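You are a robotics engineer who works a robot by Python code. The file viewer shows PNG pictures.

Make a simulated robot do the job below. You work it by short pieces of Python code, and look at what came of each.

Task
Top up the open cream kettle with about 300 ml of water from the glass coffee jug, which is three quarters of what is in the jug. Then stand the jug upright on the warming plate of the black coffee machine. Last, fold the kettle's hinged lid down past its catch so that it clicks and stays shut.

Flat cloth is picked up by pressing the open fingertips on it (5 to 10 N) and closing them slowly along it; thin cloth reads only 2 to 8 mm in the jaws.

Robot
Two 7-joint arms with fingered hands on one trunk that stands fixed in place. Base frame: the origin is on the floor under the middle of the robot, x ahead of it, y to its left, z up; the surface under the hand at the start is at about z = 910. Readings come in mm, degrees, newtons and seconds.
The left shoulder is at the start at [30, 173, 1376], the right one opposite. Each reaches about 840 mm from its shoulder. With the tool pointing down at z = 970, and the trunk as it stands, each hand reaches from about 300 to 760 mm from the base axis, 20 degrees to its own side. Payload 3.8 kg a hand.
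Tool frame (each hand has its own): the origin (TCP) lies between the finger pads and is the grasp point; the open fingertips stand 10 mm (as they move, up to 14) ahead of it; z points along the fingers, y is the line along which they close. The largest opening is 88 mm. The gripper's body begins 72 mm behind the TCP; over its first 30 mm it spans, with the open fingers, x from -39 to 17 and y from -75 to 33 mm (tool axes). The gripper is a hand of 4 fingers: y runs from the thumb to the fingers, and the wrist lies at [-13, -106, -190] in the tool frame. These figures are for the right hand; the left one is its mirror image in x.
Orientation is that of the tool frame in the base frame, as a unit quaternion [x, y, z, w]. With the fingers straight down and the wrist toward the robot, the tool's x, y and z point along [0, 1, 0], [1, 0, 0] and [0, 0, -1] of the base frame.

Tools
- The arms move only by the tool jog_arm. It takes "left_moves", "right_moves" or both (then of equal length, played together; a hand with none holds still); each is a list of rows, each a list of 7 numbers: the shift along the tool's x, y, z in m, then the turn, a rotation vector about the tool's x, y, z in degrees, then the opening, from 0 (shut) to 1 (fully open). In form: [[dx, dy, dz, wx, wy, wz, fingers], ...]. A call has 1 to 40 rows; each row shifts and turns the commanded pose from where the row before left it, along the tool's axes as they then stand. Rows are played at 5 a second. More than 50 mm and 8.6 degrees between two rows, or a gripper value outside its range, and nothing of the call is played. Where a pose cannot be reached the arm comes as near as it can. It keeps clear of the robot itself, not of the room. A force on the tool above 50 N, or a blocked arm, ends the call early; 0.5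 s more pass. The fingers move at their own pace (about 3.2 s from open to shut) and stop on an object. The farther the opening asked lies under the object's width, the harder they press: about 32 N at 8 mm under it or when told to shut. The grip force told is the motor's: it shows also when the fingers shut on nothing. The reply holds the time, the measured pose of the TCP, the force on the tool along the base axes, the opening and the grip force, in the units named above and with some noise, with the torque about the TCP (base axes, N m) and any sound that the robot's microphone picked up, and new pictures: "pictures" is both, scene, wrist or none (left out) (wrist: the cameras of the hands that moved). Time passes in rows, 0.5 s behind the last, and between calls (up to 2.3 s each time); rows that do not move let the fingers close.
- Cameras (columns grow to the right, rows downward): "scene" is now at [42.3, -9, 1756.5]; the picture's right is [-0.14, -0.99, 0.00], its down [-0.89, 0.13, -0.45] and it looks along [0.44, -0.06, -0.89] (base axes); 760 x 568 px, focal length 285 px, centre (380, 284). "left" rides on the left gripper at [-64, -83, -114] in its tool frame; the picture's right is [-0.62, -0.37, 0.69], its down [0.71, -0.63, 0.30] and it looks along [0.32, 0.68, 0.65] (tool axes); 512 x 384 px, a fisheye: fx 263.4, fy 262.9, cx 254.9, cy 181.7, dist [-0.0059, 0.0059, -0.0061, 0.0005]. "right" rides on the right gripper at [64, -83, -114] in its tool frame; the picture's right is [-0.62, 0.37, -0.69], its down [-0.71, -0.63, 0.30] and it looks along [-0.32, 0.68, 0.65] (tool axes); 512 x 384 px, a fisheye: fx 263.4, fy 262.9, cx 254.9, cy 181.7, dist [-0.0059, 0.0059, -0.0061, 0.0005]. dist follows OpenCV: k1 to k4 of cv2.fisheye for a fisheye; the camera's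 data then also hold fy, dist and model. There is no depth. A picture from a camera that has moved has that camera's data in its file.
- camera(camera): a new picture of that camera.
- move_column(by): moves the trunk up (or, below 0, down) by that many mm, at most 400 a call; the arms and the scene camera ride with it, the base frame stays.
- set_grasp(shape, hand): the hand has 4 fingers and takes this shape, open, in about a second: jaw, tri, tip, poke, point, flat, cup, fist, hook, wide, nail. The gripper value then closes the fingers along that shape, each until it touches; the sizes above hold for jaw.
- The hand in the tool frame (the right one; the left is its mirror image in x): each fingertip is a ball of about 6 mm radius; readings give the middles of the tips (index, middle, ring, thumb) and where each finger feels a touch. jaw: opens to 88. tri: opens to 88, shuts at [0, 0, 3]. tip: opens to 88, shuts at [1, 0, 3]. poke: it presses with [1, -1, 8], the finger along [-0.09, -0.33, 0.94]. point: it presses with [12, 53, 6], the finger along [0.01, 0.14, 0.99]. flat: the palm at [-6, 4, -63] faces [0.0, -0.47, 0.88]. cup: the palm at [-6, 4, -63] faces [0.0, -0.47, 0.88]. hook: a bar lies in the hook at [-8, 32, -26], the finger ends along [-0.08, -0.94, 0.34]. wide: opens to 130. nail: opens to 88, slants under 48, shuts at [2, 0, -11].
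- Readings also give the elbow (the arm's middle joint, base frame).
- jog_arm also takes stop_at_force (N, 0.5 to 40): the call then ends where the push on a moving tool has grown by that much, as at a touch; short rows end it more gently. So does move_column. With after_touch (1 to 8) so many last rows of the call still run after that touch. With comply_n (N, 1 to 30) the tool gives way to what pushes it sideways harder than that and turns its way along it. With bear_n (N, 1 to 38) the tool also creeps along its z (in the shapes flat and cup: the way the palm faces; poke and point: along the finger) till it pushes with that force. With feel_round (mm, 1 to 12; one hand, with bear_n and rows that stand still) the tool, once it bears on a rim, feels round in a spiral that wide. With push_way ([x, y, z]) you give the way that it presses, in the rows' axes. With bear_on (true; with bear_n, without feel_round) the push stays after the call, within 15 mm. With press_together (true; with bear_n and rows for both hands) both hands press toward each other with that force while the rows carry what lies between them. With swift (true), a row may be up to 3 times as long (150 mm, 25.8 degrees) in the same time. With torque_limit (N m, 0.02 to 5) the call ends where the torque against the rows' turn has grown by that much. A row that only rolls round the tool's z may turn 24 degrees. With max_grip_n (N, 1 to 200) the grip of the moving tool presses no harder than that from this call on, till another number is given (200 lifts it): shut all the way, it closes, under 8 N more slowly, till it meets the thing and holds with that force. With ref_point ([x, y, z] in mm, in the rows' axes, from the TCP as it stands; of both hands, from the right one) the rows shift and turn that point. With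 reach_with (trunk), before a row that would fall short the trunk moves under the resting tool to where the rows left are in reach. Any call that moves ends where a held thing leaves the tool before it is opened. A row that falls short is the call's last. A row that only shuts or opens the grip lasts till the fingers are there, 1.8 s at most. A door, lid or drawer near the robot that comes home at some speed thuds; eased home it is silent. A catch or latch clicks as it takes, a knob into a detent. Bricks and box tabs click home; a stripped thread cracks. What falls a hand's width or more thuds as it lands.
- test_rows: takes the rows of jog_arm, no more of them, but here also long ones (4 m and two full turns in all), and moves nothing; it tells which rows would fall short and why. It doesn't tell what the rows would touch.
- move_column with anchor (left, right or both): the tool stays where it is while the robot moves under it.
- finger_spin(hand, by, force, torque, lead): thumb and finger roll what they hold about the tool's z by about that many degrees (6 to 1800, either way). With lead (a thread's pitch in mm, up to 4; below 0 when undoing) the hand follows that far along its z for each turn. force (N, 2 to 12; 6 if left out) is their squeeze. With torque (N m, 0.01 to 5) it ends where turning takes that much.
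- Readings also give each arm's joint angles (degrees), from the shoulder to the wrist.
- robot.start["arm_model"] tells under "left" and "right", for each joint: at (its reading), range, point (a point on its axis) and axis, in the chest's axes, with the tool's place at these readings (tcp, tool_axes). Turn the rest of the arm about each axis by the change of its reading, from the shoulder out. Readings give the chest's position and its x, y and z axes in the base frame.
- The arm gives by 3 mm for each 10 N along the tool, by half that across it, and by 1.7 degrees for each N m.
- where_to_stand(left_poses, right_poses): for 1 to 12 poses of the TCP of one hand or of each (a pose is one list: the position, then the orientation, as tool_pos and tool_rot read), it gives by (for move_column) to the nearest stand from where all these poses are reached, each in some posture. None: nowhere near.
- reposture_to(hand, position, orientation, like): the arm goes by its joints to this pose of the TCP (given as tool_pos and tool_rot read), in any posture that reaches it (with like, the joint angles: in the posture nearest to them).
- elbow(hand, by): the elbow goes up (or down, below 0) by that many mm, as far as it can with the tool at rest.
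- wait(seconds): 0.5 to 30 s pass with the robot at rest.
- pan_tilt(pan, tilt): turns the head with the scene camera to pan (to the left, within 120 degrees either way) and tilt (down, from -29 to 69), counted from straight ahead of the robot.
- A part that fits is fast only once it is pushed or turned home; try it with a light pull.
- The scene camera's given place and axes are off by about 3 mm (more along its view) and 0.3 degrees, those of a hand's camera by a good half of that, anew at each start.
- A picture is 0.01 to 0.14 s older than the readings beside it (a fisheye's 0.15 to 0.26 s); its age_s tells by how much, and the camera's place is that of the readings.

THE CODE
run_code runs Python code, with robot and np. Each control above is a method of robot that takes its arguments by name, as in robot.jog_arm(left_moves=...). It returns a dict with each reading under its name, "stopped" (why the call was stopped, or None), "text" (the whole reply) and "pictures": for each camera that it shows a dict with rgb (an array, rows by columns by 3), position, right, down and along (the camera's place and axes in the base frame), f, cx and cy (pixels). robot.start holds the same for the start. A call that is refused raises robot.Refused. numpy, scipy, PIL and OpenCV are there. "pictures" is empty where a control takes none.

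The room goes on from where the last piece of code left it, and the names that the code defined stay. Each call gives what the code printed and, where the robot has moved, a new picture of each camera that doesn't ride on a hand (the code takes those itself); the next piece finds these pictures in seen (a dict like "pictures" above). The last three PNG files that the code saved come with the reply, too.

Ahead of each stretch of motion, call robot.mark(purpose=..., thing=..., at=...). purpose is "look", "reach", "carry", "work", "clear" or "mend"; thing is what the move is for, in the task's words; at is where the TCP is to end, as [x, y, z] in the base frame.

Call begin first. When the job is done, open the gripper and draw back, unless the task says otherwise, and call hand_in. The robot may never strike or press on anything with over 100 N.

Request:
begin()

```text
The code runs in /workdir/runs/start0.
t: 0.0
left_tool_pos: [547.2, 110.8, 1337.6]
left_tool_rot: [0.707, 0.707, 0.0, 0.0]
left_force: [0.3, -0.4, -0.4]
left_ft_torque: [-0.01, 0.03, 0.03]
left_opening: 87.6
left_grip_force: 0.1
left_shape: jaw
left_fingertips: [[-4.9, 49.6, 1.9], [9.3, 50.2, 2.6], [22.6, 50.2, 0.6], [0.2, -50.8, 0.7]]
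left_joint angles: [-16.8, 24.6, -4.2, 103.0, -53.2, 28.3, 49.3]
left_elbow: [190.9, 225.0, 1652.7]
right_tool_pos: [418.9, -320.5, 1369.7]
right_tool_rot: [0.707, 0.708, 0.0, 0.0]
right_force: [-0.5, -1.1, 0.2]
right_ft_torque: [0.01, -0.02, 0.02]
right_opening: 87.5
right_grip_force: 0.2
right_shape: jaw
right_fingertips: [[5.9, 49.4, 2.3], [-8.6, 50.6, 4.1], [-23.2, 49.8, -0.1], [0.8, -49.6, 1.1]]
right_joint angles: [22.7, -4.0, 5.3, 119.7, -11.0, 23.6, -15.6]
right_elbow: [44.4, -285.4, 1681.2]
trunk travel left (down, up): [-383.0, 207.0]
chest position: [-0.5, -0.9, 1376.1]
chest axes: [[1.0, 0.0, -0.0002], [0.0, 1.0, 0.0001], [0.0002, -0.0001, 1.0]]
head pan, tilt: [-8.2, 63.5]
at 0 s; pictures: scene
```

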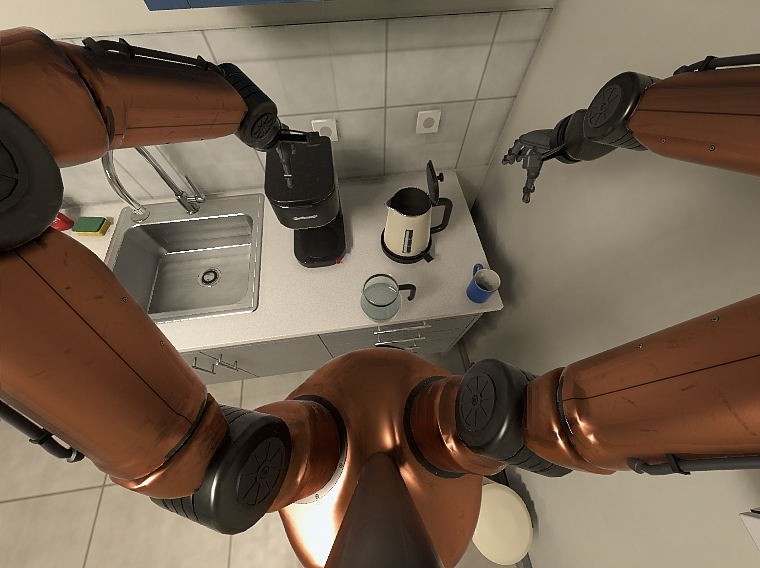

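```python
from PIL import Image
import json
print({k:v for k,v in robot.start.items() if k not in('pictures','text')})
P={}
for c in ['scene','left','right']:
    r=robot.camera(camera=c)
    P[c]=r['pictures'][c]
    print(c,{k:v for k,v in P[c].items() if k!='rgb'})
Image.fromarray(P['scene']['rgb'][110:350,240:520]).resize((1400,1200),Image.BICUBIC).save('a.png')
Image.fromarray(P['left']['rgb']).resize((1024,768),Image.BICUBIC).save('b.png')
Image.fromarray(P['right']['rgb']).resize((1024,768),Image.BICUBIC).save('c.png')
```

```text
{'stopped': None, 't': 0.0, 'left_tool_pos': [547.2, 110.8, 1337.6], 'left_tool_rot': [0.707, 0.707, 0.0, 0.0], 'left_force': [0.3, -0.4, -0.4], 'left_ft_torque': [-0.01, 0.03, 0.03], 'left_opening': 87.6, 'left_grip_force': 0.1, 'left_shape': 'jaw', 'left_fingertips': [[-4.9, 49.6, 1.9], [9.3, 50.2, 2.6], [22.6, 50.2, 0.6], [0.2, -50.8, 0.7]], 'left_joint angles': [-16.8, 24.6, -4.2, 103.0, -53.2, 28.3, 49.3], 'left_elbow': [190.9, 225.0, 1652.7], 'right_tool_pos': [418.9, -320.5, 1369.7], 'right_tool_rot': [0.707, 0.708, 0.0, 0.0], 'right_force': [-0.5, -1.1, 0.2], 'right_ft_torque': [0.01, -0.02, 0.02], 'right_opening': 87.5, 'right_grip_force': 0.2, 'right_shape': 'jaw', 'right_fingertips': [[5.9, 49.4, 2.3], [-8.6, 50.6, 4.1], [-23.2, 49.8, -0.1], [0.8, -49.6, 1.1]], 'right_joint angles': [22.7, -4.0, 5.3, 119.7, -11.0, 23.6, -15.6], 'right_elbow': [44.4, -285.4, 1681.2], 'trunk travel left (down, up)': [-383.0, 207.0], 'chest position': [-0.5, -0.9, 1376.1], 'chest axes': [[1.0, 0.0, -0.0002], [0.0, 1.0, 0.0001], [0.0002, -0.0001, 1.0]], 'head pan, tilt': [-8.2, 63.5], 'arm_model': {'left': {'at': [-16.76, 24.6, -4.15, 103.0, -53.15, 28.29, 49.32], 'range': [[-129.0, 129.0], [-84.0, 118.0], [-147.0, 147.0], [2.0, 147.0], [-164.0,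 164.0], [-115.0, 115.0], [-172.0, 172.0]], 'point': [[29.7, 119.3, -148.3], [29.7, 173.5, 0.3], [68.2, 192.8, 86.9], [189.7, 226.2, 277.4], [284.6, 196.3, 256.5], [441.8, 123.6, 151.9], [483.9, 123.6, 96.0]], 'axis': [[-0.0002, 0.343, 0.9394], [0.2884, 0.8995, -0.3283], [-0.3985, -0.1991, -0.8953], [0.2246, 0.9253, -0.3057], [-0.7768, 0.3594, 0.5171], [0.6055, 0.6519, 0.4565], [-0.602, 0.0001, 0.7985]], 'slides': [False, False, False, False, False, False, False], 'tcp': [547.7, 111.0, -37.9], 'tool_axes': [[0.0, 1.0, -0.0001], [1.0, 0.0, 0.0003], [0.0003, -0.0001, -1.0]]}, 'right': {'at': [22.67, -4.05, 5.25, 119.71, -10.98, 23.55, -15.62], 'range': [[-129.0, 129.0], [-84.0, 118.0], [-147.0, 147.0], [2.0, 147.0], [-164.0, 164.0], [-115.0, 115.0], [-172.0, 172.0]], 'point': [[29.7, -119.2, -148.3], [29.7, -173.4, 0.3], [23.4, -204.0, 91.8], [42.4, -286.2, 304.1], [138.9, -311.5, 285.0], [312.8, -333.3, 183.8], [355.0, -333.3, 127.9]], 'axis': [[0.0002, 0.3429, -0.9394], [0.3853, 0.8668, 0.3165], [-0.0653, -0.3164, 0.9464], [0.2994, 0.8985, 0.3211], [0.8592, -0.1075, -0.5003], [0.2149, 0.9631, 0.1621], [0.602, 0.0, -0.7985]], 'slides': [False, False, False, False, False, False, False], 'tcp': [418.8, -320.7, -6.0], 'tool_axes': [[-0.0001, 1.0, 0.0], [1.0, 0.0001, 0.0002], [0.0002, 0.0, -1.0]]}}}
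scene {'position': array([  42.3,   -9. , 1756.5]), 'right': array([-0.1432, -0.9897,  0.    ]), 'down': array([-0.8856,  0.1282, -0.4463]), 'along': array([ 0.4417, -0.0639, -0.8949]), 'f': 284.9, 'cx': 380.0, 'cy': 284.0, 'age_s': 0.115}
left {'position': array([ 466. ,   44.9, 1452.2]), 'right': array([-0.3676, -0.6212, -0.6921]), 'down': array([-0.6311,  0.7132, -0.3049]), 'along': array([ 0.683 ,  0.3247, -0.6542]), 'f': 263.4, 'cx': 254.9, 'cy': 181.7, 'fy': 262.9, 'dist': array([-0.0059,  0.0059, -0.0061,  0.0005]), 'model': 'fisheye', 'age_s': 0.16}
right {'position': array([ 335.2, -255.3, 1483.1]), 'right': array([ 0.369 , -0.6199,  0.6924]), 'down': array([-0.6288, -0.7151, -0.3052]), 'along': array([ 0.6844, -0.3228, -0.6538]), 'f': 263.4, 'cx': 254.9, 'cy': 181.7, 'fy': 262.9, 'dist': array([-0.0059,  0.0059, -0.0061,  0.0005]), 'model': 'fisheye', 'age_s': 0.21}
at 0 s; pictures: a.png, b.png, c.png
```

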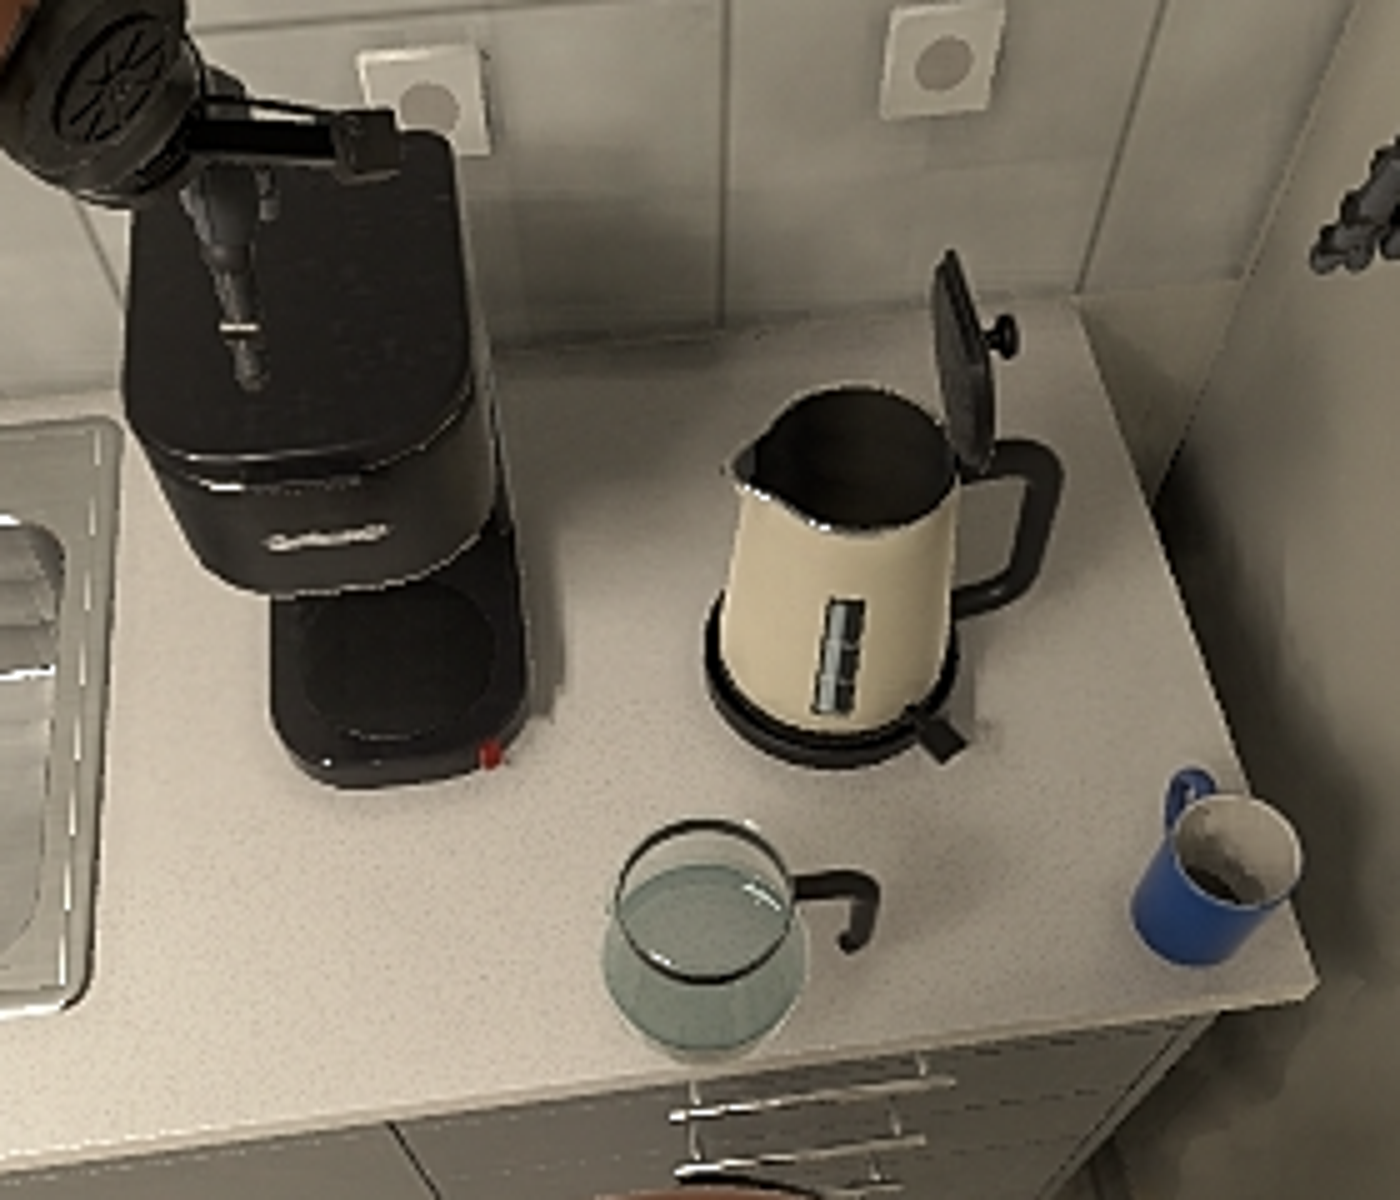

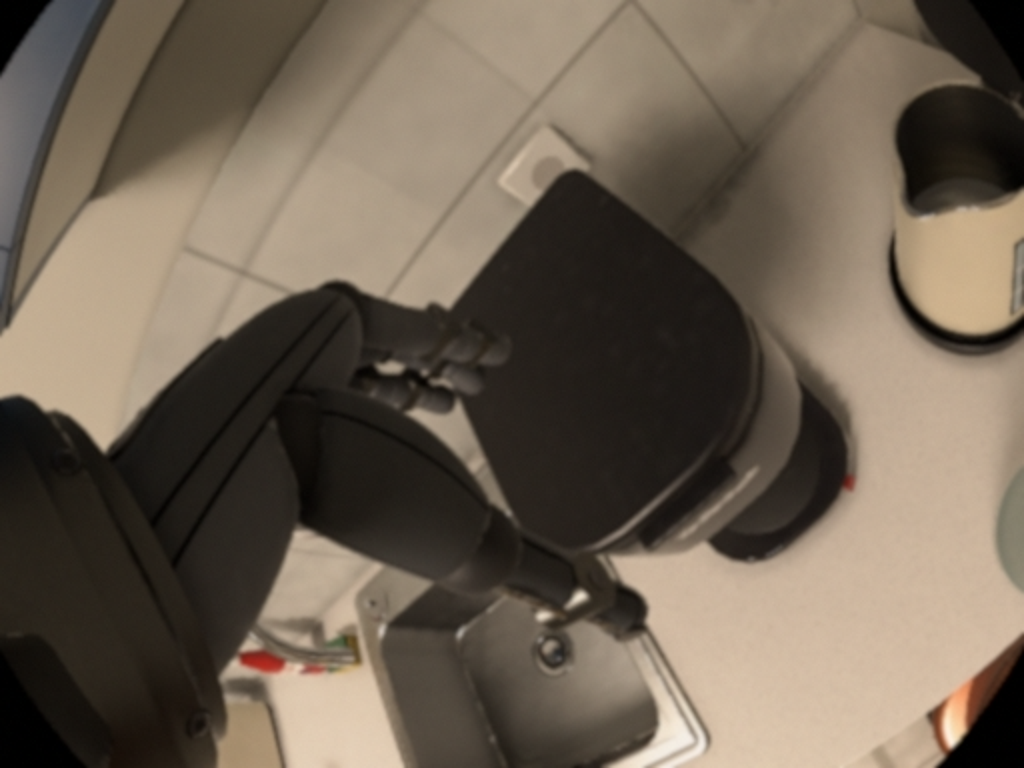

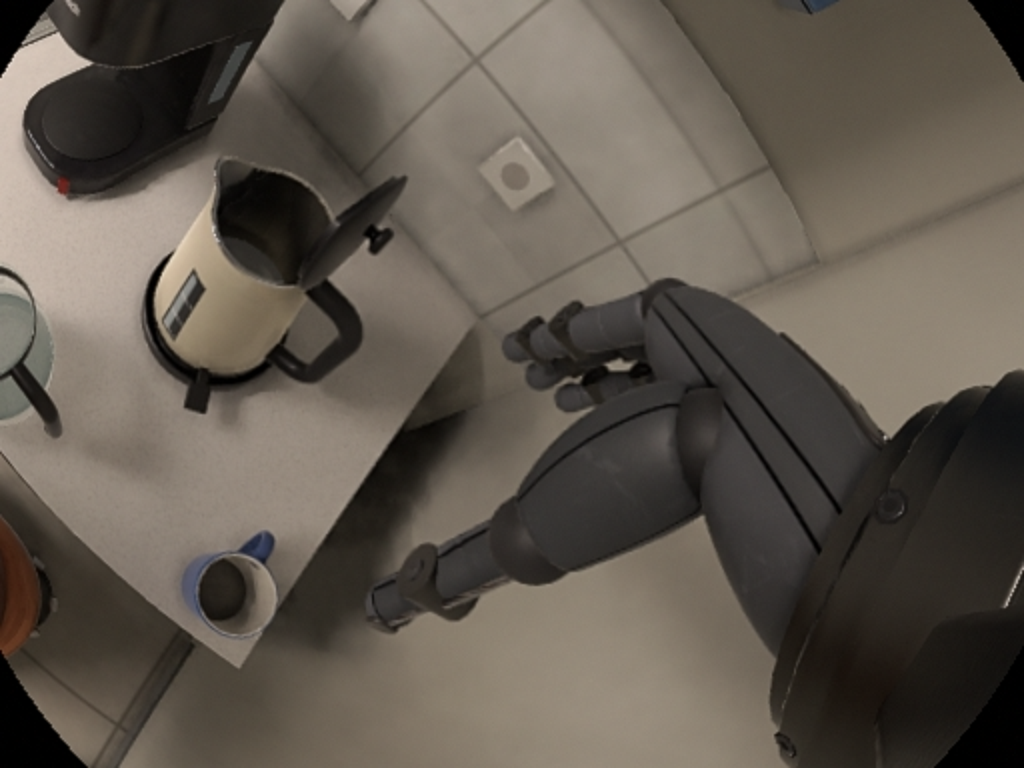

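```python
import cv2
from scipy.spatial.transform import Rotation as Rot
from scipy.optimize import least_squares
from PIL import ImageDraw
np.set_printoptions(precision=2,suppress=True,linewidth=160)
def proj(c,X):
    X=np.atleast_2d(np.array(X,float))-c['position']
    x,y,z=X@c['right'],X@c['down'],X@c['along']
    if c.get('model')=='fisheye':
        r=np.hypot(x,y); th=np.arctan2(r,z); k=c['dist']
        d=th*(1+k[0]*th**2+k[1]*th**4+k[2]*th**6+k[3]*th**8)
        return np.c_[c['cx']+c['f']*d*x/np.maximum(r,1e-9),c['cy']+c['fy']*d*y/np.maximum(r,1e-9)]
    return np.c_[c['cx']+c['f']*x/z,c['cy']+c['f']*y/z]
def ray(c,u,v):
    if c.get('model')=='fisheye':
        a,b=(u-c['cx'])/c['f'],(v-c['cy'])/c['fy']; d=np.hypot(a,b); th=d;k=c['dist']
        for i in range(20): th=d/(1+k[0]*th**2+k[1]*th**4+k[2]*th**6+k[3]*th**8)
        w=np.array([np.sin(th)*a/d,np.sin(th)*b/d,np.cos(th)])
    else:
        w=np.array([(u-c['cx'])/c['f'],(v-c['cy'])/c['f'],1])
    w=w[0]*c['right']+w[1]*c['down']+w[2]*c['along']
    return w/np.linalg.norm(w)
def atz(c,u,v,z):
    w=ray(c,u,v); return c['position']+w*(z-c['position'][2])/w[2]
def tri(obs):
    A=np.zeros((3,3));b=np.zeros(3)
    for c,u,v in obs:
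        w=ray(c,u,v);M=np.eye(3)-np.outer(w,w);A+=M;b+=M@c['position']
    X=np.linalg.solve(A,b)
    return X,[round(float(np.linalg.norm(np.cross(X-c['position'],ray(c,u,v)))),1) for c,u,v in obs]
def snap(cam,n=6):
    L=[robot.camera(camera=cam)['pictures'][cam] for i in range(n)]
    c=dict(L[-1]); c['rgb']=np.mean([l['rgb'] for l in L],0).round().astype(np.uint8)
    for k in['position','right','down','along']: c[k]=np.mean([l[k] for l in L],0)
    return c
def crop(c,box,s,name,gamma=1,curves=(),pts=(),grid=10):
    x0,y0,x1,y1=box
    a=c['rgb'][y0:y1,x0:x1]/255.
    im=Image.fromarray((a**gamma*255).astype(np.uint8)).resize(((x1-x0)*s,(y1-y0)*s),Image.BICUBIC)
    d=ImageDraw.Draw(im)
    T=lambda p:((p[0]-x0+.5)*s,(p[1]-y0+.5)*s)
    if grid:
        for x in range(-(-x0//grid)*grid,x1,grid):
            X=T((x,0))[0]; d.line([X,0,X,8],fill='yellow'); d.text((X+2,8),str(x),fill='yellow')
            for y in range(-(-y0//grid)*grid,y1,grid):
                Y=T((0,y))[1]; d.ellipse([X-1,Y-1,X+1,Y+1],fill='cyan')
        for y in range(-(-y0//grid)*grid,y1,grid):
            Y=T((0,y))[1]; d.text((2,Y-5),str(y),fill='yellow')
    for cv in curves:
        d.line([T(p) for p in proj(c,cv)],fill='red',width=1)
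    for p in pts:
        X,Y=T(proj(c,p)[0]); d.ellipse([X-3,Y-3,X+3,Y+3],outline='lime')
    im.save(name)
def circ(x,y,z,r,n=60):
    t=np.linspace(0,2*np.pi,n); return np.c_[x+r*np.cos(t),y+r*np.sin(t),np.full(n,z)]
S0,L0,R0=snap('scene'),snap('left'),snap('right')
crop(S0,(350,260,430,330),14,'a.png',grid=5)
crop(S0,(370,150,470,275),10,'b.png',0.7,grid=5)
crop(R0,(0,0,220,240),5,'c.png',0.7)
```

```text
at 0 s; pictures: a.png, b.png, c.png
```

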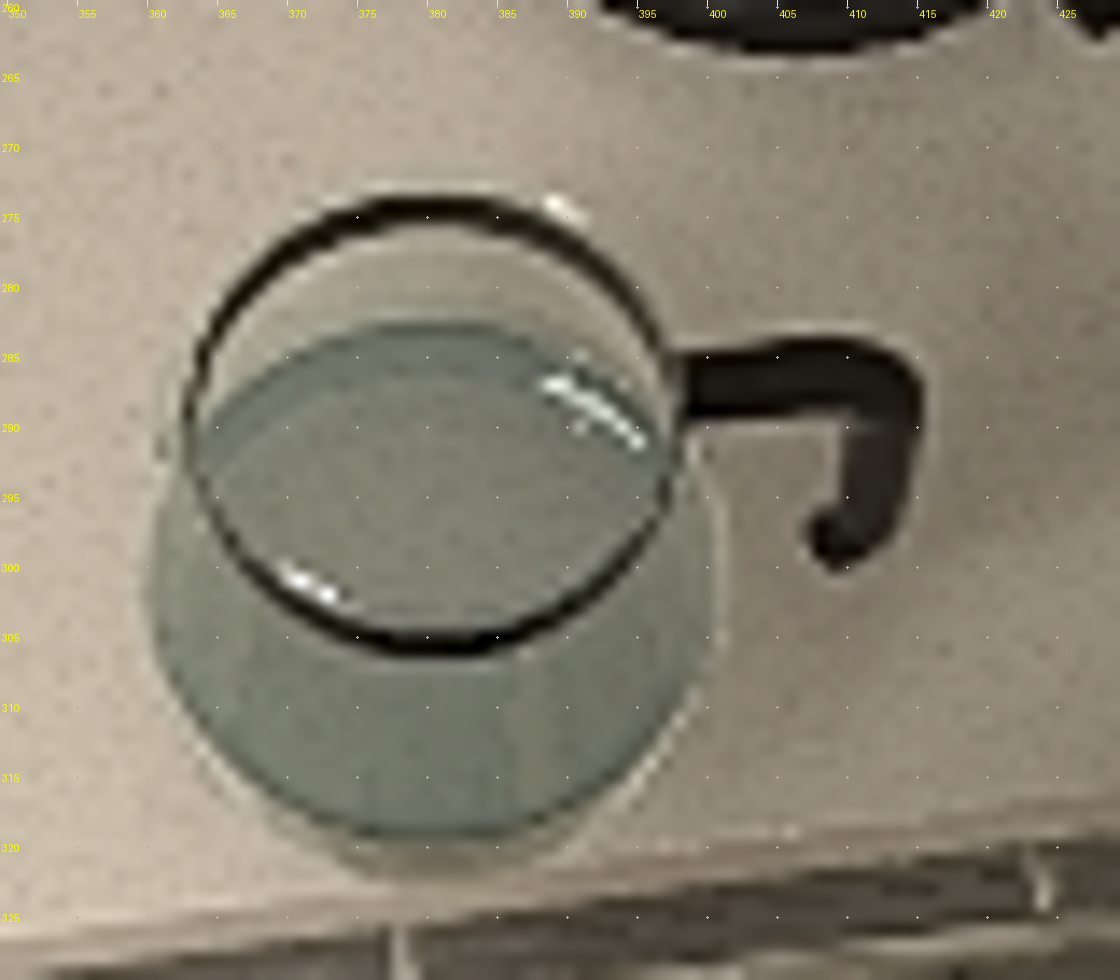

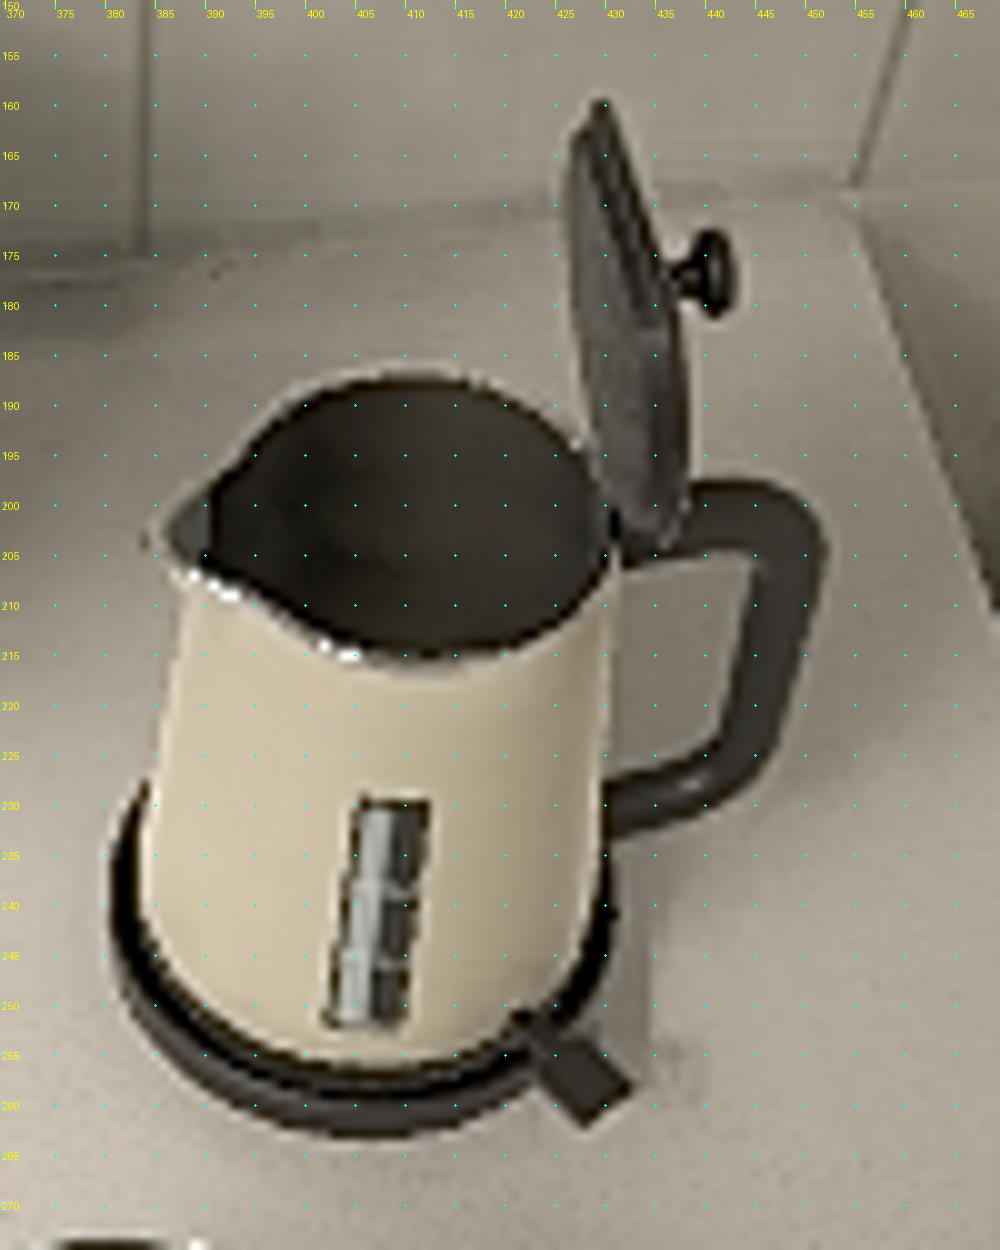

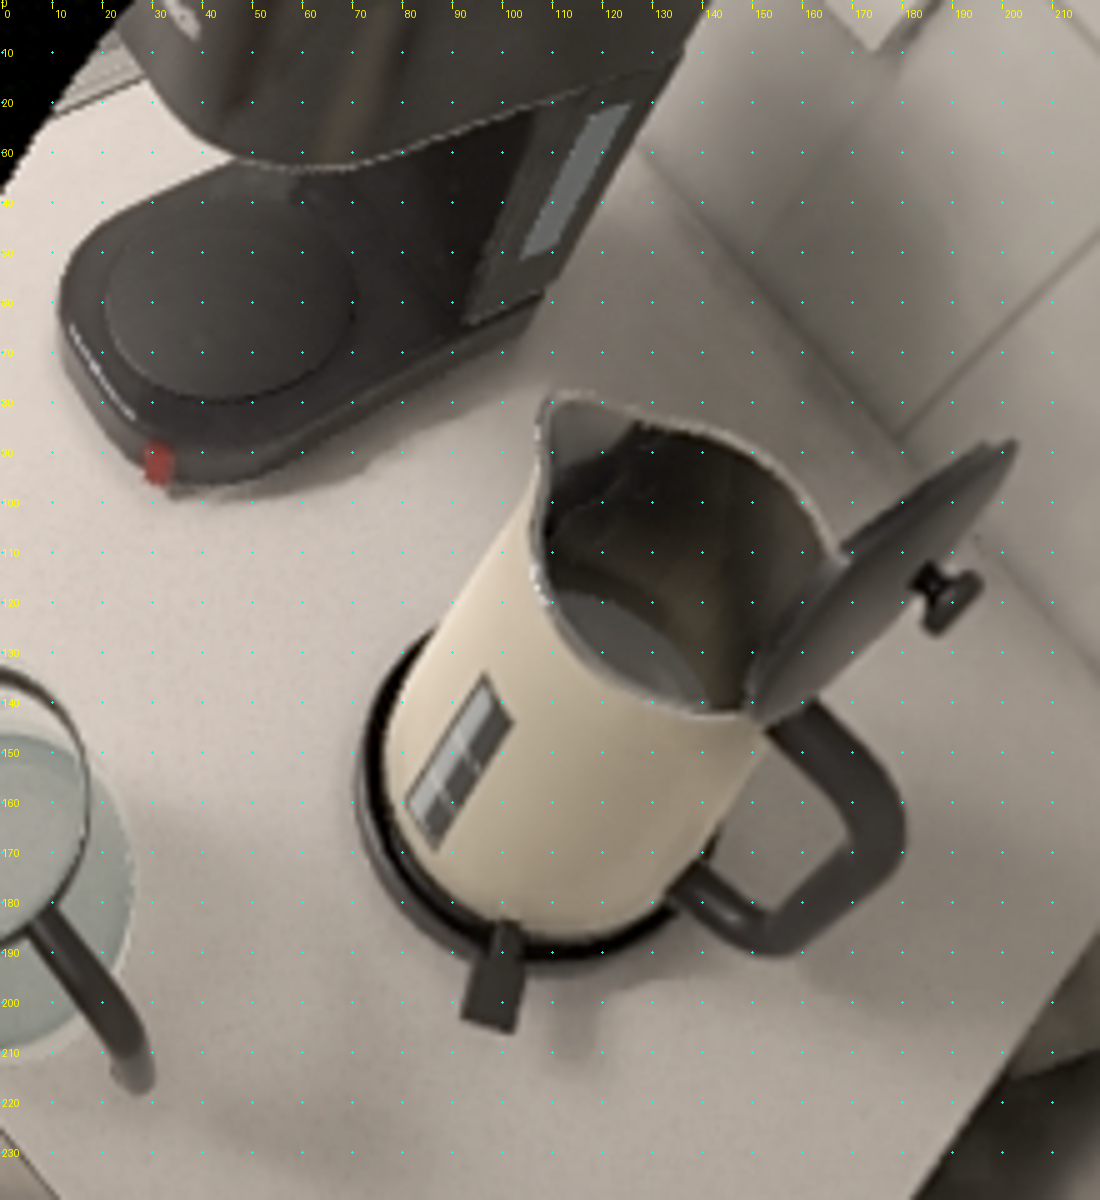

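```python
crop(S0,(255,125,365,280),8,'a.png',0.5,grid=5)
crop(L0,(210,10,512,310),4,'b.png',0.6)
crop(R0,(0,120,60,240),10,'c.png',0.7,grid=5)
print('switch corner',tri([(S0,428,262),(R0,92,203.5)]),tri([(S0,433,258),(R0,102.5,206)]))
print('red',tri([(S0,337.5,260.5),(R0,31,92),(L0,424,241)]))
print('knob',tri([(S0,441,176.7),(R0,190,120)]))
print('spout',tri([(S0,385.5,203.5),(R0,109,79)]))
print('counter corner',tri([(S0,502.5,306.5),(R0,120,333.5)]))
print('counter back corner',tri([(S0,454.5,169),(R0,238.5,158.5)]))
print('handle root',tri([(S0,398.5,287),(R0,8,183)]))
print('handle end',tri([(S0,409.5,298),(R0,25.5,214)]))
print('window',tri([(S0,405.5,229.5),(R0,96.5,134.5)]),tri([(S0,409.5,252),(R0,86.5,169.5)]))
```

```text
switch corner (array([ 495.86, -232.58,  954.93]), [0.9, 0.9]) (array([ 508.01, -251.74,  956.12]), [1.2, 1.2])
red (array([558.22,  62.24, 932.91]), [1.5, 2.4, 2.8])
knob (array([ 599.7 , -251.43, 1213.1 ]), [0.5, 0.5])
spout (array([ 598.09, -105.21, 1136.24]), [0.2, 0.2])
counter corner (array([ 328.69, -451.26,  897.92]), [0.2, 0.2])
counter back corner (array([ 895.56, -428.02,  957.67]), [1.3, 1.3])
handle root (array([ 382.51, -110.09, 1035.16]), [1.1, 1.1])
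handle end (array([ 381.25, -150.17,  946.59]), [0.4, 0.4])
window (array([ 546.45, -157.7 , 1075.53]), [0.8, 0.8]) (array([ 530.93, -176.58,  972.77]), [0.3, 0.3])
at 0 s; pictures: a.png, b.png, c.png
```

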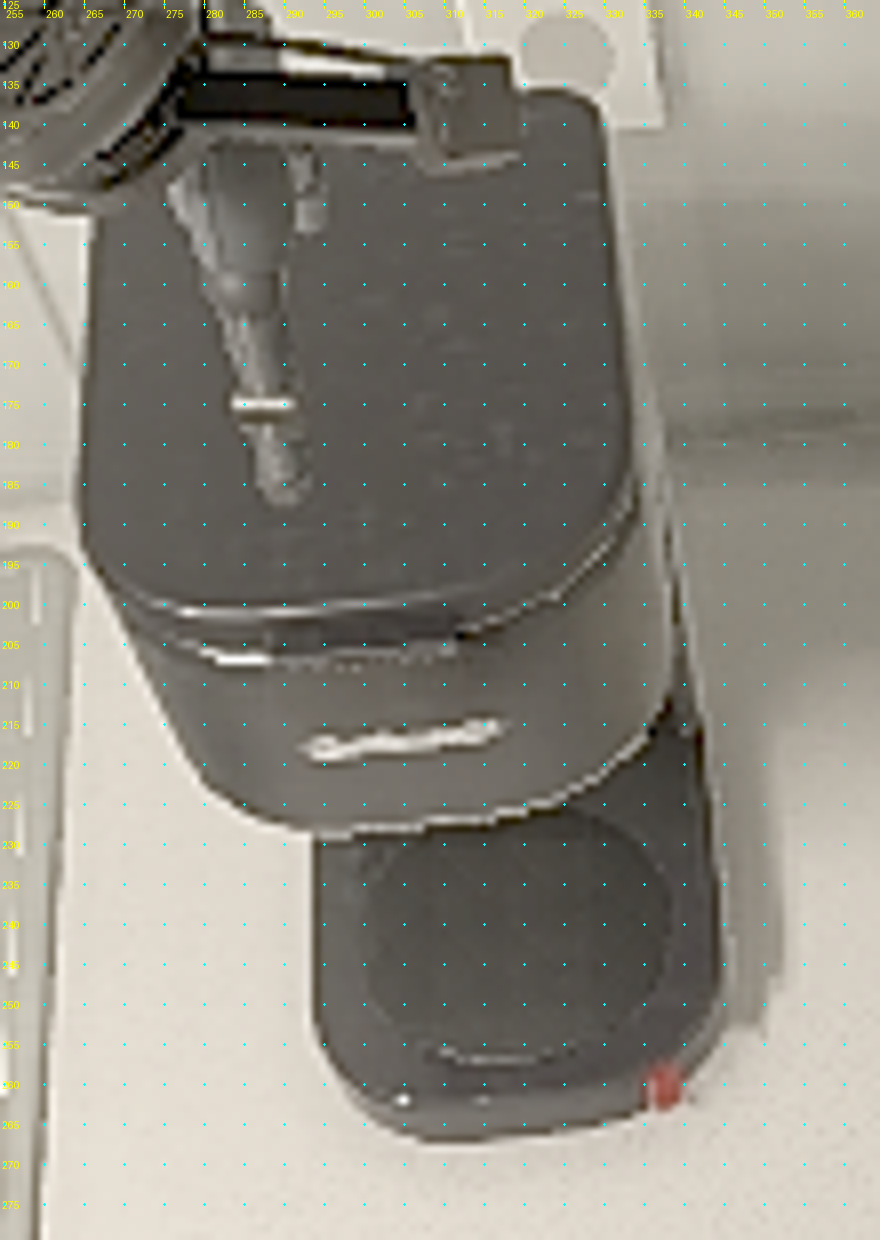

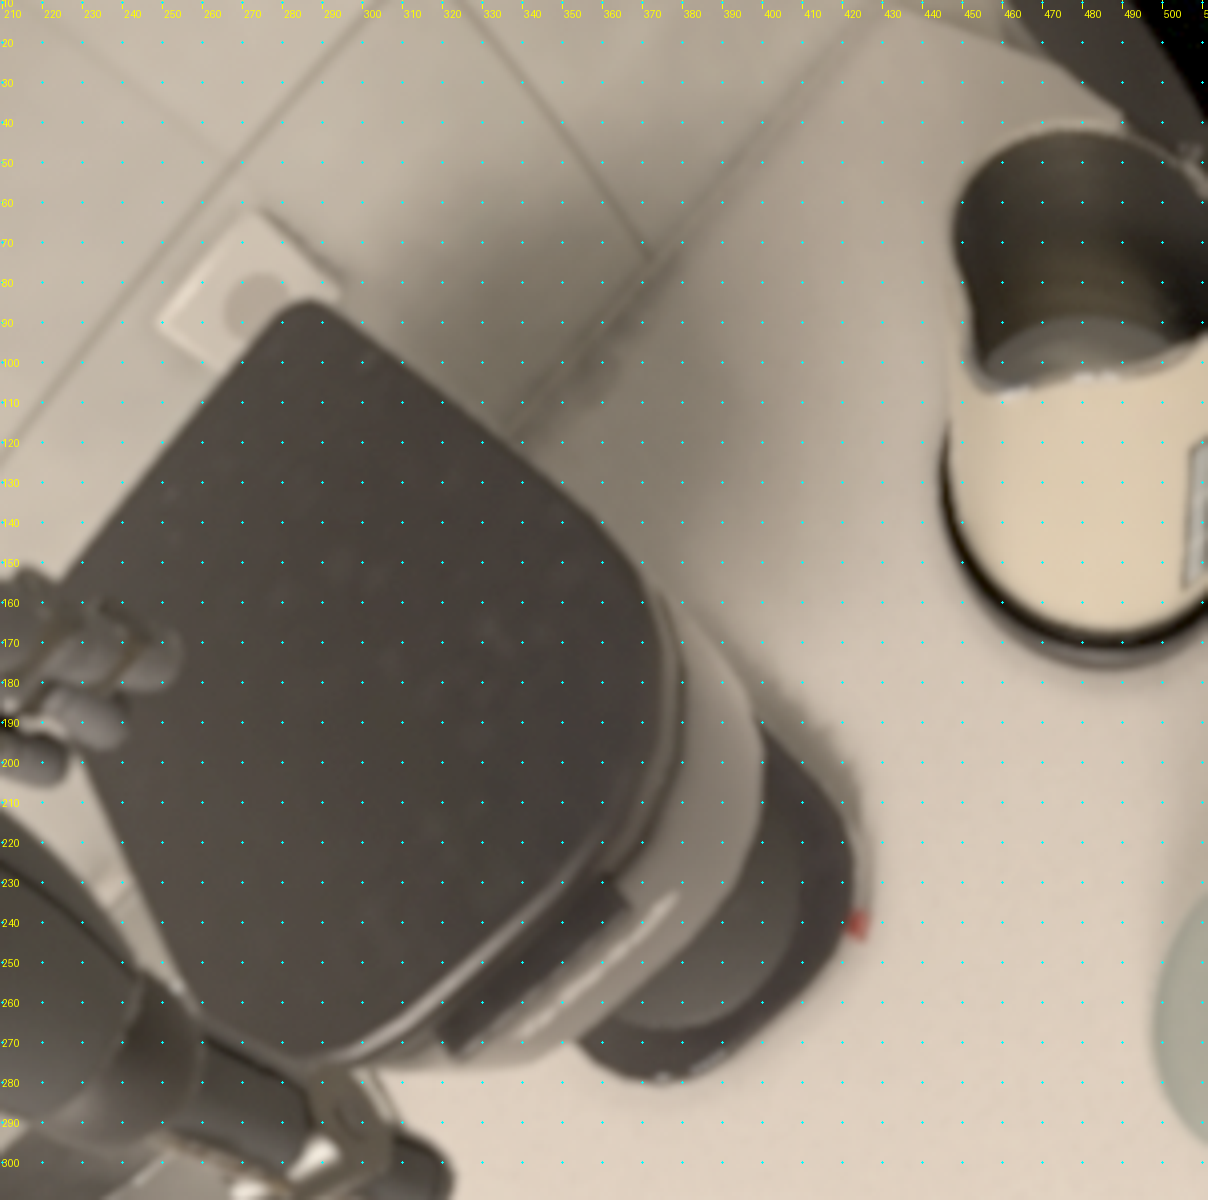

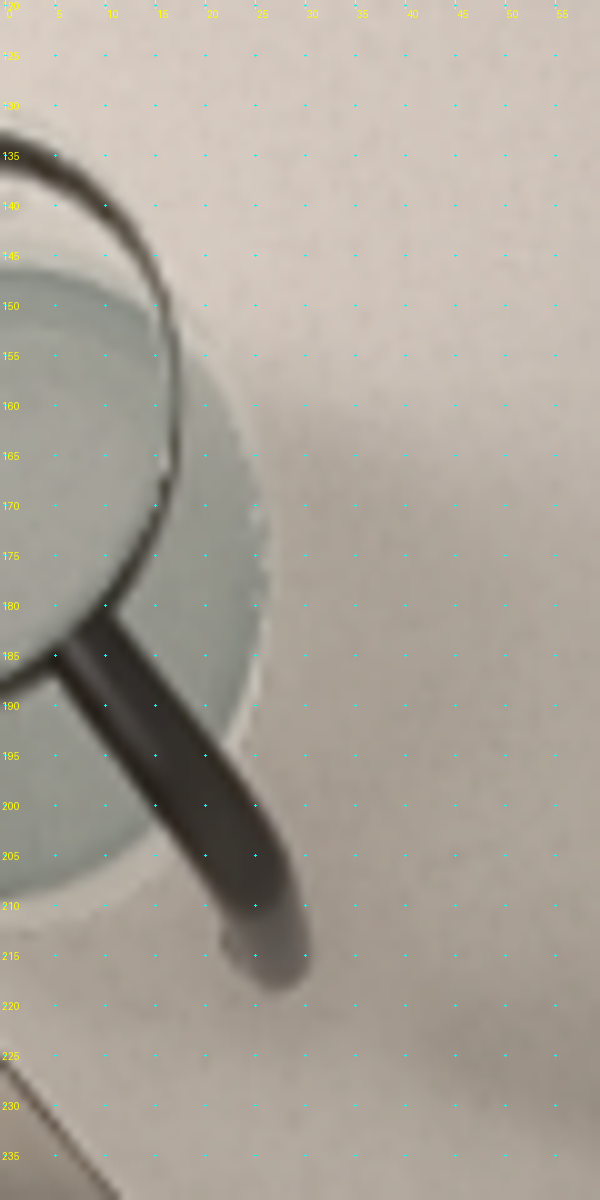

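```python
def fitc(obs,x0,fixz=None):
    def res(p):
        o=[]
        for c,pts in obs:
            q=proj(c,circ(p[0],p[1],p[2] if fixz is None else fixz,p[3],1500))
            for u in pts: o.append(np.min(np.linalg.norm(q-np.array(u),axis=1)))
        return np.array(o)
    def res2(p):
        o=[]
        z=p[2] if fixz is None else fixz
        for c,pts in obs:
            for u in pts:
                X=atz(c,*u,z); o.append(np.hypot(X[0]-p[0],X[1]-p[1])-p[3])
        return np.array(o)
    s=least_squares(res2,x0); return s.x,np.round(res(s.x),1)
band=[(S0,[(380,274.5),(363,289),(380,305.5),(397.7,290),(370,277.7),(390,277),(367,299.5),(393,300.5)]),(R0,[(0,134.5),(10,140.5),(15,149),(17,160),(15,172),(0,188)])]
print('band',fitc(band,[390,-60,1035,48]))
wat=[(S0,[(380,282.3),(360,301),(400.5,301),(370,285),(391,285.5)]),(R0,[(0,146),(10,148),(22,160),(26,175)])]
print('water',fitc(wat,[390,-60,950,60]))
kr=[(S0,[(410,186.7),(400,189),(420,188.5),(428,195),(430.5,204),(425,212),(412,215.8),(405,215)]),(R0,[(140,86),(150,90.5),(160,99.5),(110,122),(120,135),(130,140.5),(140,142.5)]),(L0,[(478,41),(460,45),(448,60),(447,70),(495,44),(505,96)])]
print('kettle rim',fitc(kr,[600,-170,1130,55]))
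pl=[(S0,[(300,241),(338.3,240),(317,256.8),(330,227.5),(305,252.5),(333,251)]),(R0,[(21,61),(71,60),(43,79.5),(30,75.5),(60,75),(28,50)]),(L0,[(376,266),(390,263),(405,248),(409,232)])]
print('plate',fitc(pl,[620,120,940,60]))
kb=[(S0,[(407,263),(395,260.8),(385,252),(419,260)]),(R0,[(71,160),(75,174),(85,187),(110,194.5),(120,193)]),(L0,[(486,176),(470,173),(500,174)])]
print('kettle base',fitc(kb,[600,-170,910,80]))
print('logo',tri([(S0,316.5,215.2),(R0,38.5,6),(L0,378,233)]),tri([(S0,293,218),(L0,338,270)]))
for u,v in [(502.5,306.5),(380,322),(240,343.5),(454.5,169),(383,175)]: print(atz(S0,u,v,910))
for u,v in [(120,333.5),(0,226),(238.5,158.5),(180,87)]: print(atz(R0,u,v,910))
```

```text
band (array([ 382.35,  -59.27, 1032.49,   48.4 ]), array([0.1, 0.2, 0. , 0.1, 0.1, 0. , 0.2, 0. , 0.3, 0.1, 0.2, 0.1, 0.3, 0.3]))
water (array([382.4 , -58.68, 954.59,  61.89]), array([0.1, 0.1, 0.1, 0.1, 0.2, 0.1, 0.3, 0.1, 0.1]))
kettle rim (array([ 612.95, -184.17, 1120.98,   57.06]), array([0.8, 0.6, 0.7, 0.9, 0.2, 0.1, 0. , 0.3, 0.7, 0.1, 1. , 1.6, 1.1, 0.1, 1. , 1.3, 2.3, 1.4, 0.7, 1.4, 3.4]))
plate (array([633.26, 116.58, 950.13,  64.58]), array([0. , 0.4, 0.2, 0.4, 0.5, 0.2, 1.8, 0.1, 0.1, 0.5, 0.6, 1. , 0.7, 0.3, 0.8, 1.6]))
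kettle base (array([ 605.42, -181.97,  917.32,   83.08]), array([0.1, 0.3, 0.1, 0.1, 1. , 0.4, 0.4, 0.6, 0.1, 1.5, 0.9, 1.9]))
logo (array([ 560.07,   87.08, 1163.13]), [1.4, 3.0, 2.6]) (array([ 559.97,  149.36, 1164.57]), [2.3, 2.3])
[ 324.59 -445.22  910.  ]
[329.29 -50.51 910.  ]
[322.54 375.84 910.  ]
[ 944.43 -452.47  910.  ]
[ 952.93 -153.21  910.  ]
[ 328.9  -447.05  910.  ]
[ 325.45 -120.09  910.  ]
[ 948.5  -444.06  910.  ]
[ 960.37 -144.22  910.  ]
at 0 s; pictures: none, as the robot has not moved
```

```python
def atplane(c,u,v,p0,n):
    w=ray(c,u,v); n=np.array(n,float); return c['position']+w*((np.array(p0)-c['position'])@n)/(w@n)
print('wall corner',atplane(S0,489,166,[950,0,0],[1,0,0]),atplane(S0,553,9,[950,0,0],[1,0,0]),atplane(R0,409,131,[950,0,0],[1,0,0]))
print('floor/wall',atz(S0,463,345,60),atz(R0,96,320,60))
print('cabinet',tri([(S0,319,1),(R0,405,6)]))
mug=[(S0,[(475,281),(500.5,281.5),(487,269),(488,291)]),(R0,[(97,297),(138.5,297),(115,276.5),(120,318.5)])]
print('mug',fitc(mug,[370,-380,1000,40]))
for u,v in [(398.5,287),(404,286.3),(409,286.2),(412,287.5),(412.7,290),(412,294),(411,297),(409,298.3)]:
    print(atplane(S0,u,v,[382,0,0],[1,0,0]))
for u,v,z in [(8,183,1036),(15,192.5,1038),(22,202,1038),(25,208,1030),(27,214,970)]: print(atz(R0,u,v,z))
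print('lid top',tri([(S0,429.5,159.5),(R0,202.5,87.5)]))
AM=robot.start['arm_model']
def fk(h,q,chest=np.array([-0.5,-0.9,1376.1])):
    m=AM[h]; R=np.eye(3); t=np.zeros(3); pts=[]; axs=[]
    for i in range(7):
        p=np.array(m['point'][i]); a=np.array(m['axis'][i]); a=a/np.linalg.norm(a)
        pts.append(R@p+t+chest); axs.append(R@a)
        Ri=Rot.from_rotvec(a*np.radians(q[i]-m['at'][i])).as_matrix()
        t=R@(p-Ri@p)+t; R=R@Ri
    return R@np.array(m['tcp'])+t+chest, R@np.array(m['tool_axes']).T, np.array(pts), np.array(axs)
print(fk('right',robot.start['right_joint angles']))
def Rside(az,pitch=0):
    a=np.radians(az); z=np.array([np.cos(a),np.sin(a),0]); x=np.array([0,0,1.]); R=np.c_[x,np.cross(z,x),z]
    return R
p0=np.array(robot.start['right_tool_pos']); Q0=Rot.from_quat(robot.start['right_tool_rot']).as_matrix()
def row(p,R,p2,R2,g):
    return list(R.T@(np.array(p2)-p)/1000)+list(Rot.from_matrix(R.T@R2).as_rotvec(degrees=True))+[g]
t=robot.test_rows(right_moves=[row(p0,Q0,[370,-190,1005],Rside(90),1)])
print(t)
```

```text
wall corner [ 950.   -605.91  901.38] [ 950.   -600.81 1408.22] [ 950.   -588.67 1414.64]
floor/wall [ 402.62 -565.3    60.  ] [ 303.34 -585.93   60.  ]
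cabinet (array([ 568.64, -138.89, 1542.78]), [142.7, 142.7])
mug (array([ 381.74, -377.38, 1007.65,   38.03]), array([0.7, 0.7, 0.6, 0. , 0.9, 0.4, 1.1, 1.1]))
[ 382.   -110.82 1034.19]
[ 382.   -126.58 1034.06]
[ 382.   -141.27 1030.4 ]
[ 382.   -151.1  1019.02]
[ 382.   -155.03 1001.01]
[ 382.   -155.86  972.48]
[ 382.   -154.97  950.41]
[ 382.   -149.44  942.21]
[ 383.28 -109.62 1036.  ]
[ 382.76 -130.41 1038.  ]
[ 382.02 -150.04 1038.  ]
[ 380.29 -158.81 1030.  ]
[ 381.74 -156.57  970.  ]
lid top (array([ 640.99, -226.37, 1235.51]), [0.2, 0.2])
(array([ 418.27, -321.38, 1369.77]), array([[-0.,  1., -0.],
       [ 1.,  0.,  0.],
       [ 0., -0., -1.]]), array([[  29.2 , -120.1 , 1227.8 ],
       [  29.2 , -174.3 , 1376.4 ],
       [  22.98, -204.93, 1467.9 ],
       [  42.17, -287.18, 1680.16],
       [ 138.67, -312.42, 1661.01],
       [ 312.53, -334.1 , 1559.71],
       [ 354.66, -334.06, 1503.76]]), array([[ 0.  ,  0.34, -0.94],
       [ 0.39,  0.87,  0.32],
       [-0.06, -0.32,  0.95],
       [ 0.3 ,  0.9 ,  0.32],
       [ 0.86, -0.11, -0.5 ],
       [ 0.21,  0.96,  0.16],
       [ 0.6 ,  0.  , -0.8 ]]))
{'stopped': None, 'text': 'every row is in reach\nright fingertips at the last pose, as now bent (base frame): [[419.0, -188.0, 1010.0], [420.0, -187.0, 996.0], [420.0, -190.0, 982.0], [320.0, -189.0, 1005.0]]', 'every row is in reach': '', 'right fingertips at the last pose, as now bent (base frame)': [[419.0, -188.0, 1010.0], [420.0, -187.0, 996.0], [420.0, -190.0, 982.0], [320.0, -189.0, 1005.0]], 'pictures': {}}
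at 0 s; pictures: scene
```

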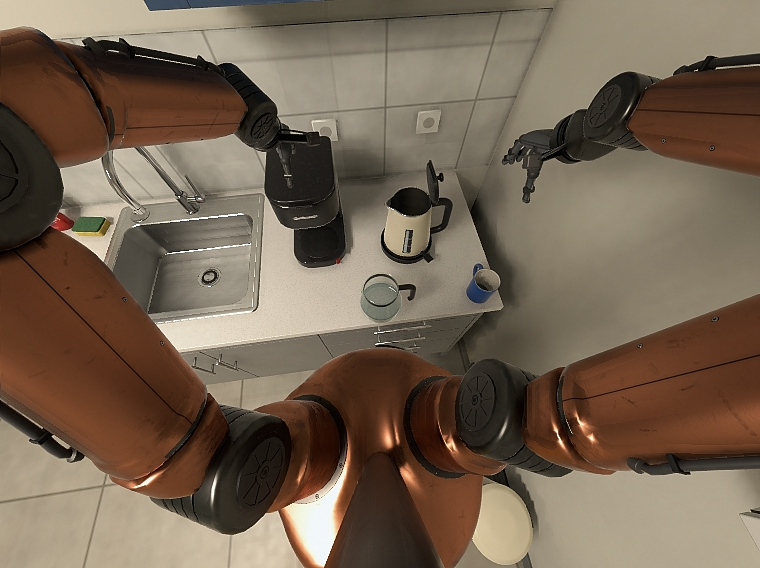

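```python
robot.mark(purpose='reach',thing='glass coffee jug',at=[360,-120,1003])
r=robot.set_grasp(shape='hook',hand='right')
print(r['text'])
c=robot.camera(camera='right'); print(c['text'])
R1=snap('right'); S1=snap('scene')
crop(R1,(180,60,460,340),4,'a.png',0.6)
crop(S1,(490,90,620,220),8,'b.png',0.6)
```

```text
t: 1.6
left_tool_pos: [547.2, 110.8, 1337.6]
left_tool_rot: [0.707, 0.707, 0.0, 0.0]
left_force: [0.1, -0.4, 0.1]
left_ft_torque: [-0.02, -0.01, 0.01]
left_opening: 87.6
left_grip_force: 0.0
left_shape: jaw
left_fingertips: [[-4.9, 49.6, 1.9], [9.3, 50.2, 2.6], [22.6, 50.2, 0.6], [0.2, -50.8, 0.7]]
left_joint angles: [-16.8, 24.6, -4.2, 103.0, -53.2, 28.3, 49.3]
left_elbow: [190.9, 225.0, 1652.7]
right_tool_pos: [418.9, -320.5, 1369.8]
right_tool_rot: [0.707, 0.708, 0.0, 0.0]
right_force: [0.9, 0.0, 0.9]
right_ft_torque: [0.06, -0.04, 0.0]
right_opening: 40.2
right_grip_force: 0.1
right_shape: hook
right_fingertips: [[6.8, 27.9, -12.6], [-8.8, 32.3, -8.0], [-23.8, 29.3, -11.0], [42.1, 41.0, -35.6]]
right_joint angles: [22.7, -4.0, 5.3, 119.7, -11.0, 23.5, -15.6]
right_elbow: [44.4, -285.4, 1681.2]
trunk travel left (down, up): [-383.0, 207.0]
chest position: [-0.5, -0.9, 1376.1]
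chest axes: [[1.0, 0.0, -0.0002], [0.0, 1.0, 0.0001], [0.0002, -0.0001, 1.0]]
head pan, tilt: [-8.2, 63.5]
taken
at 2 s; pictures: scene, a.png, b.png
```

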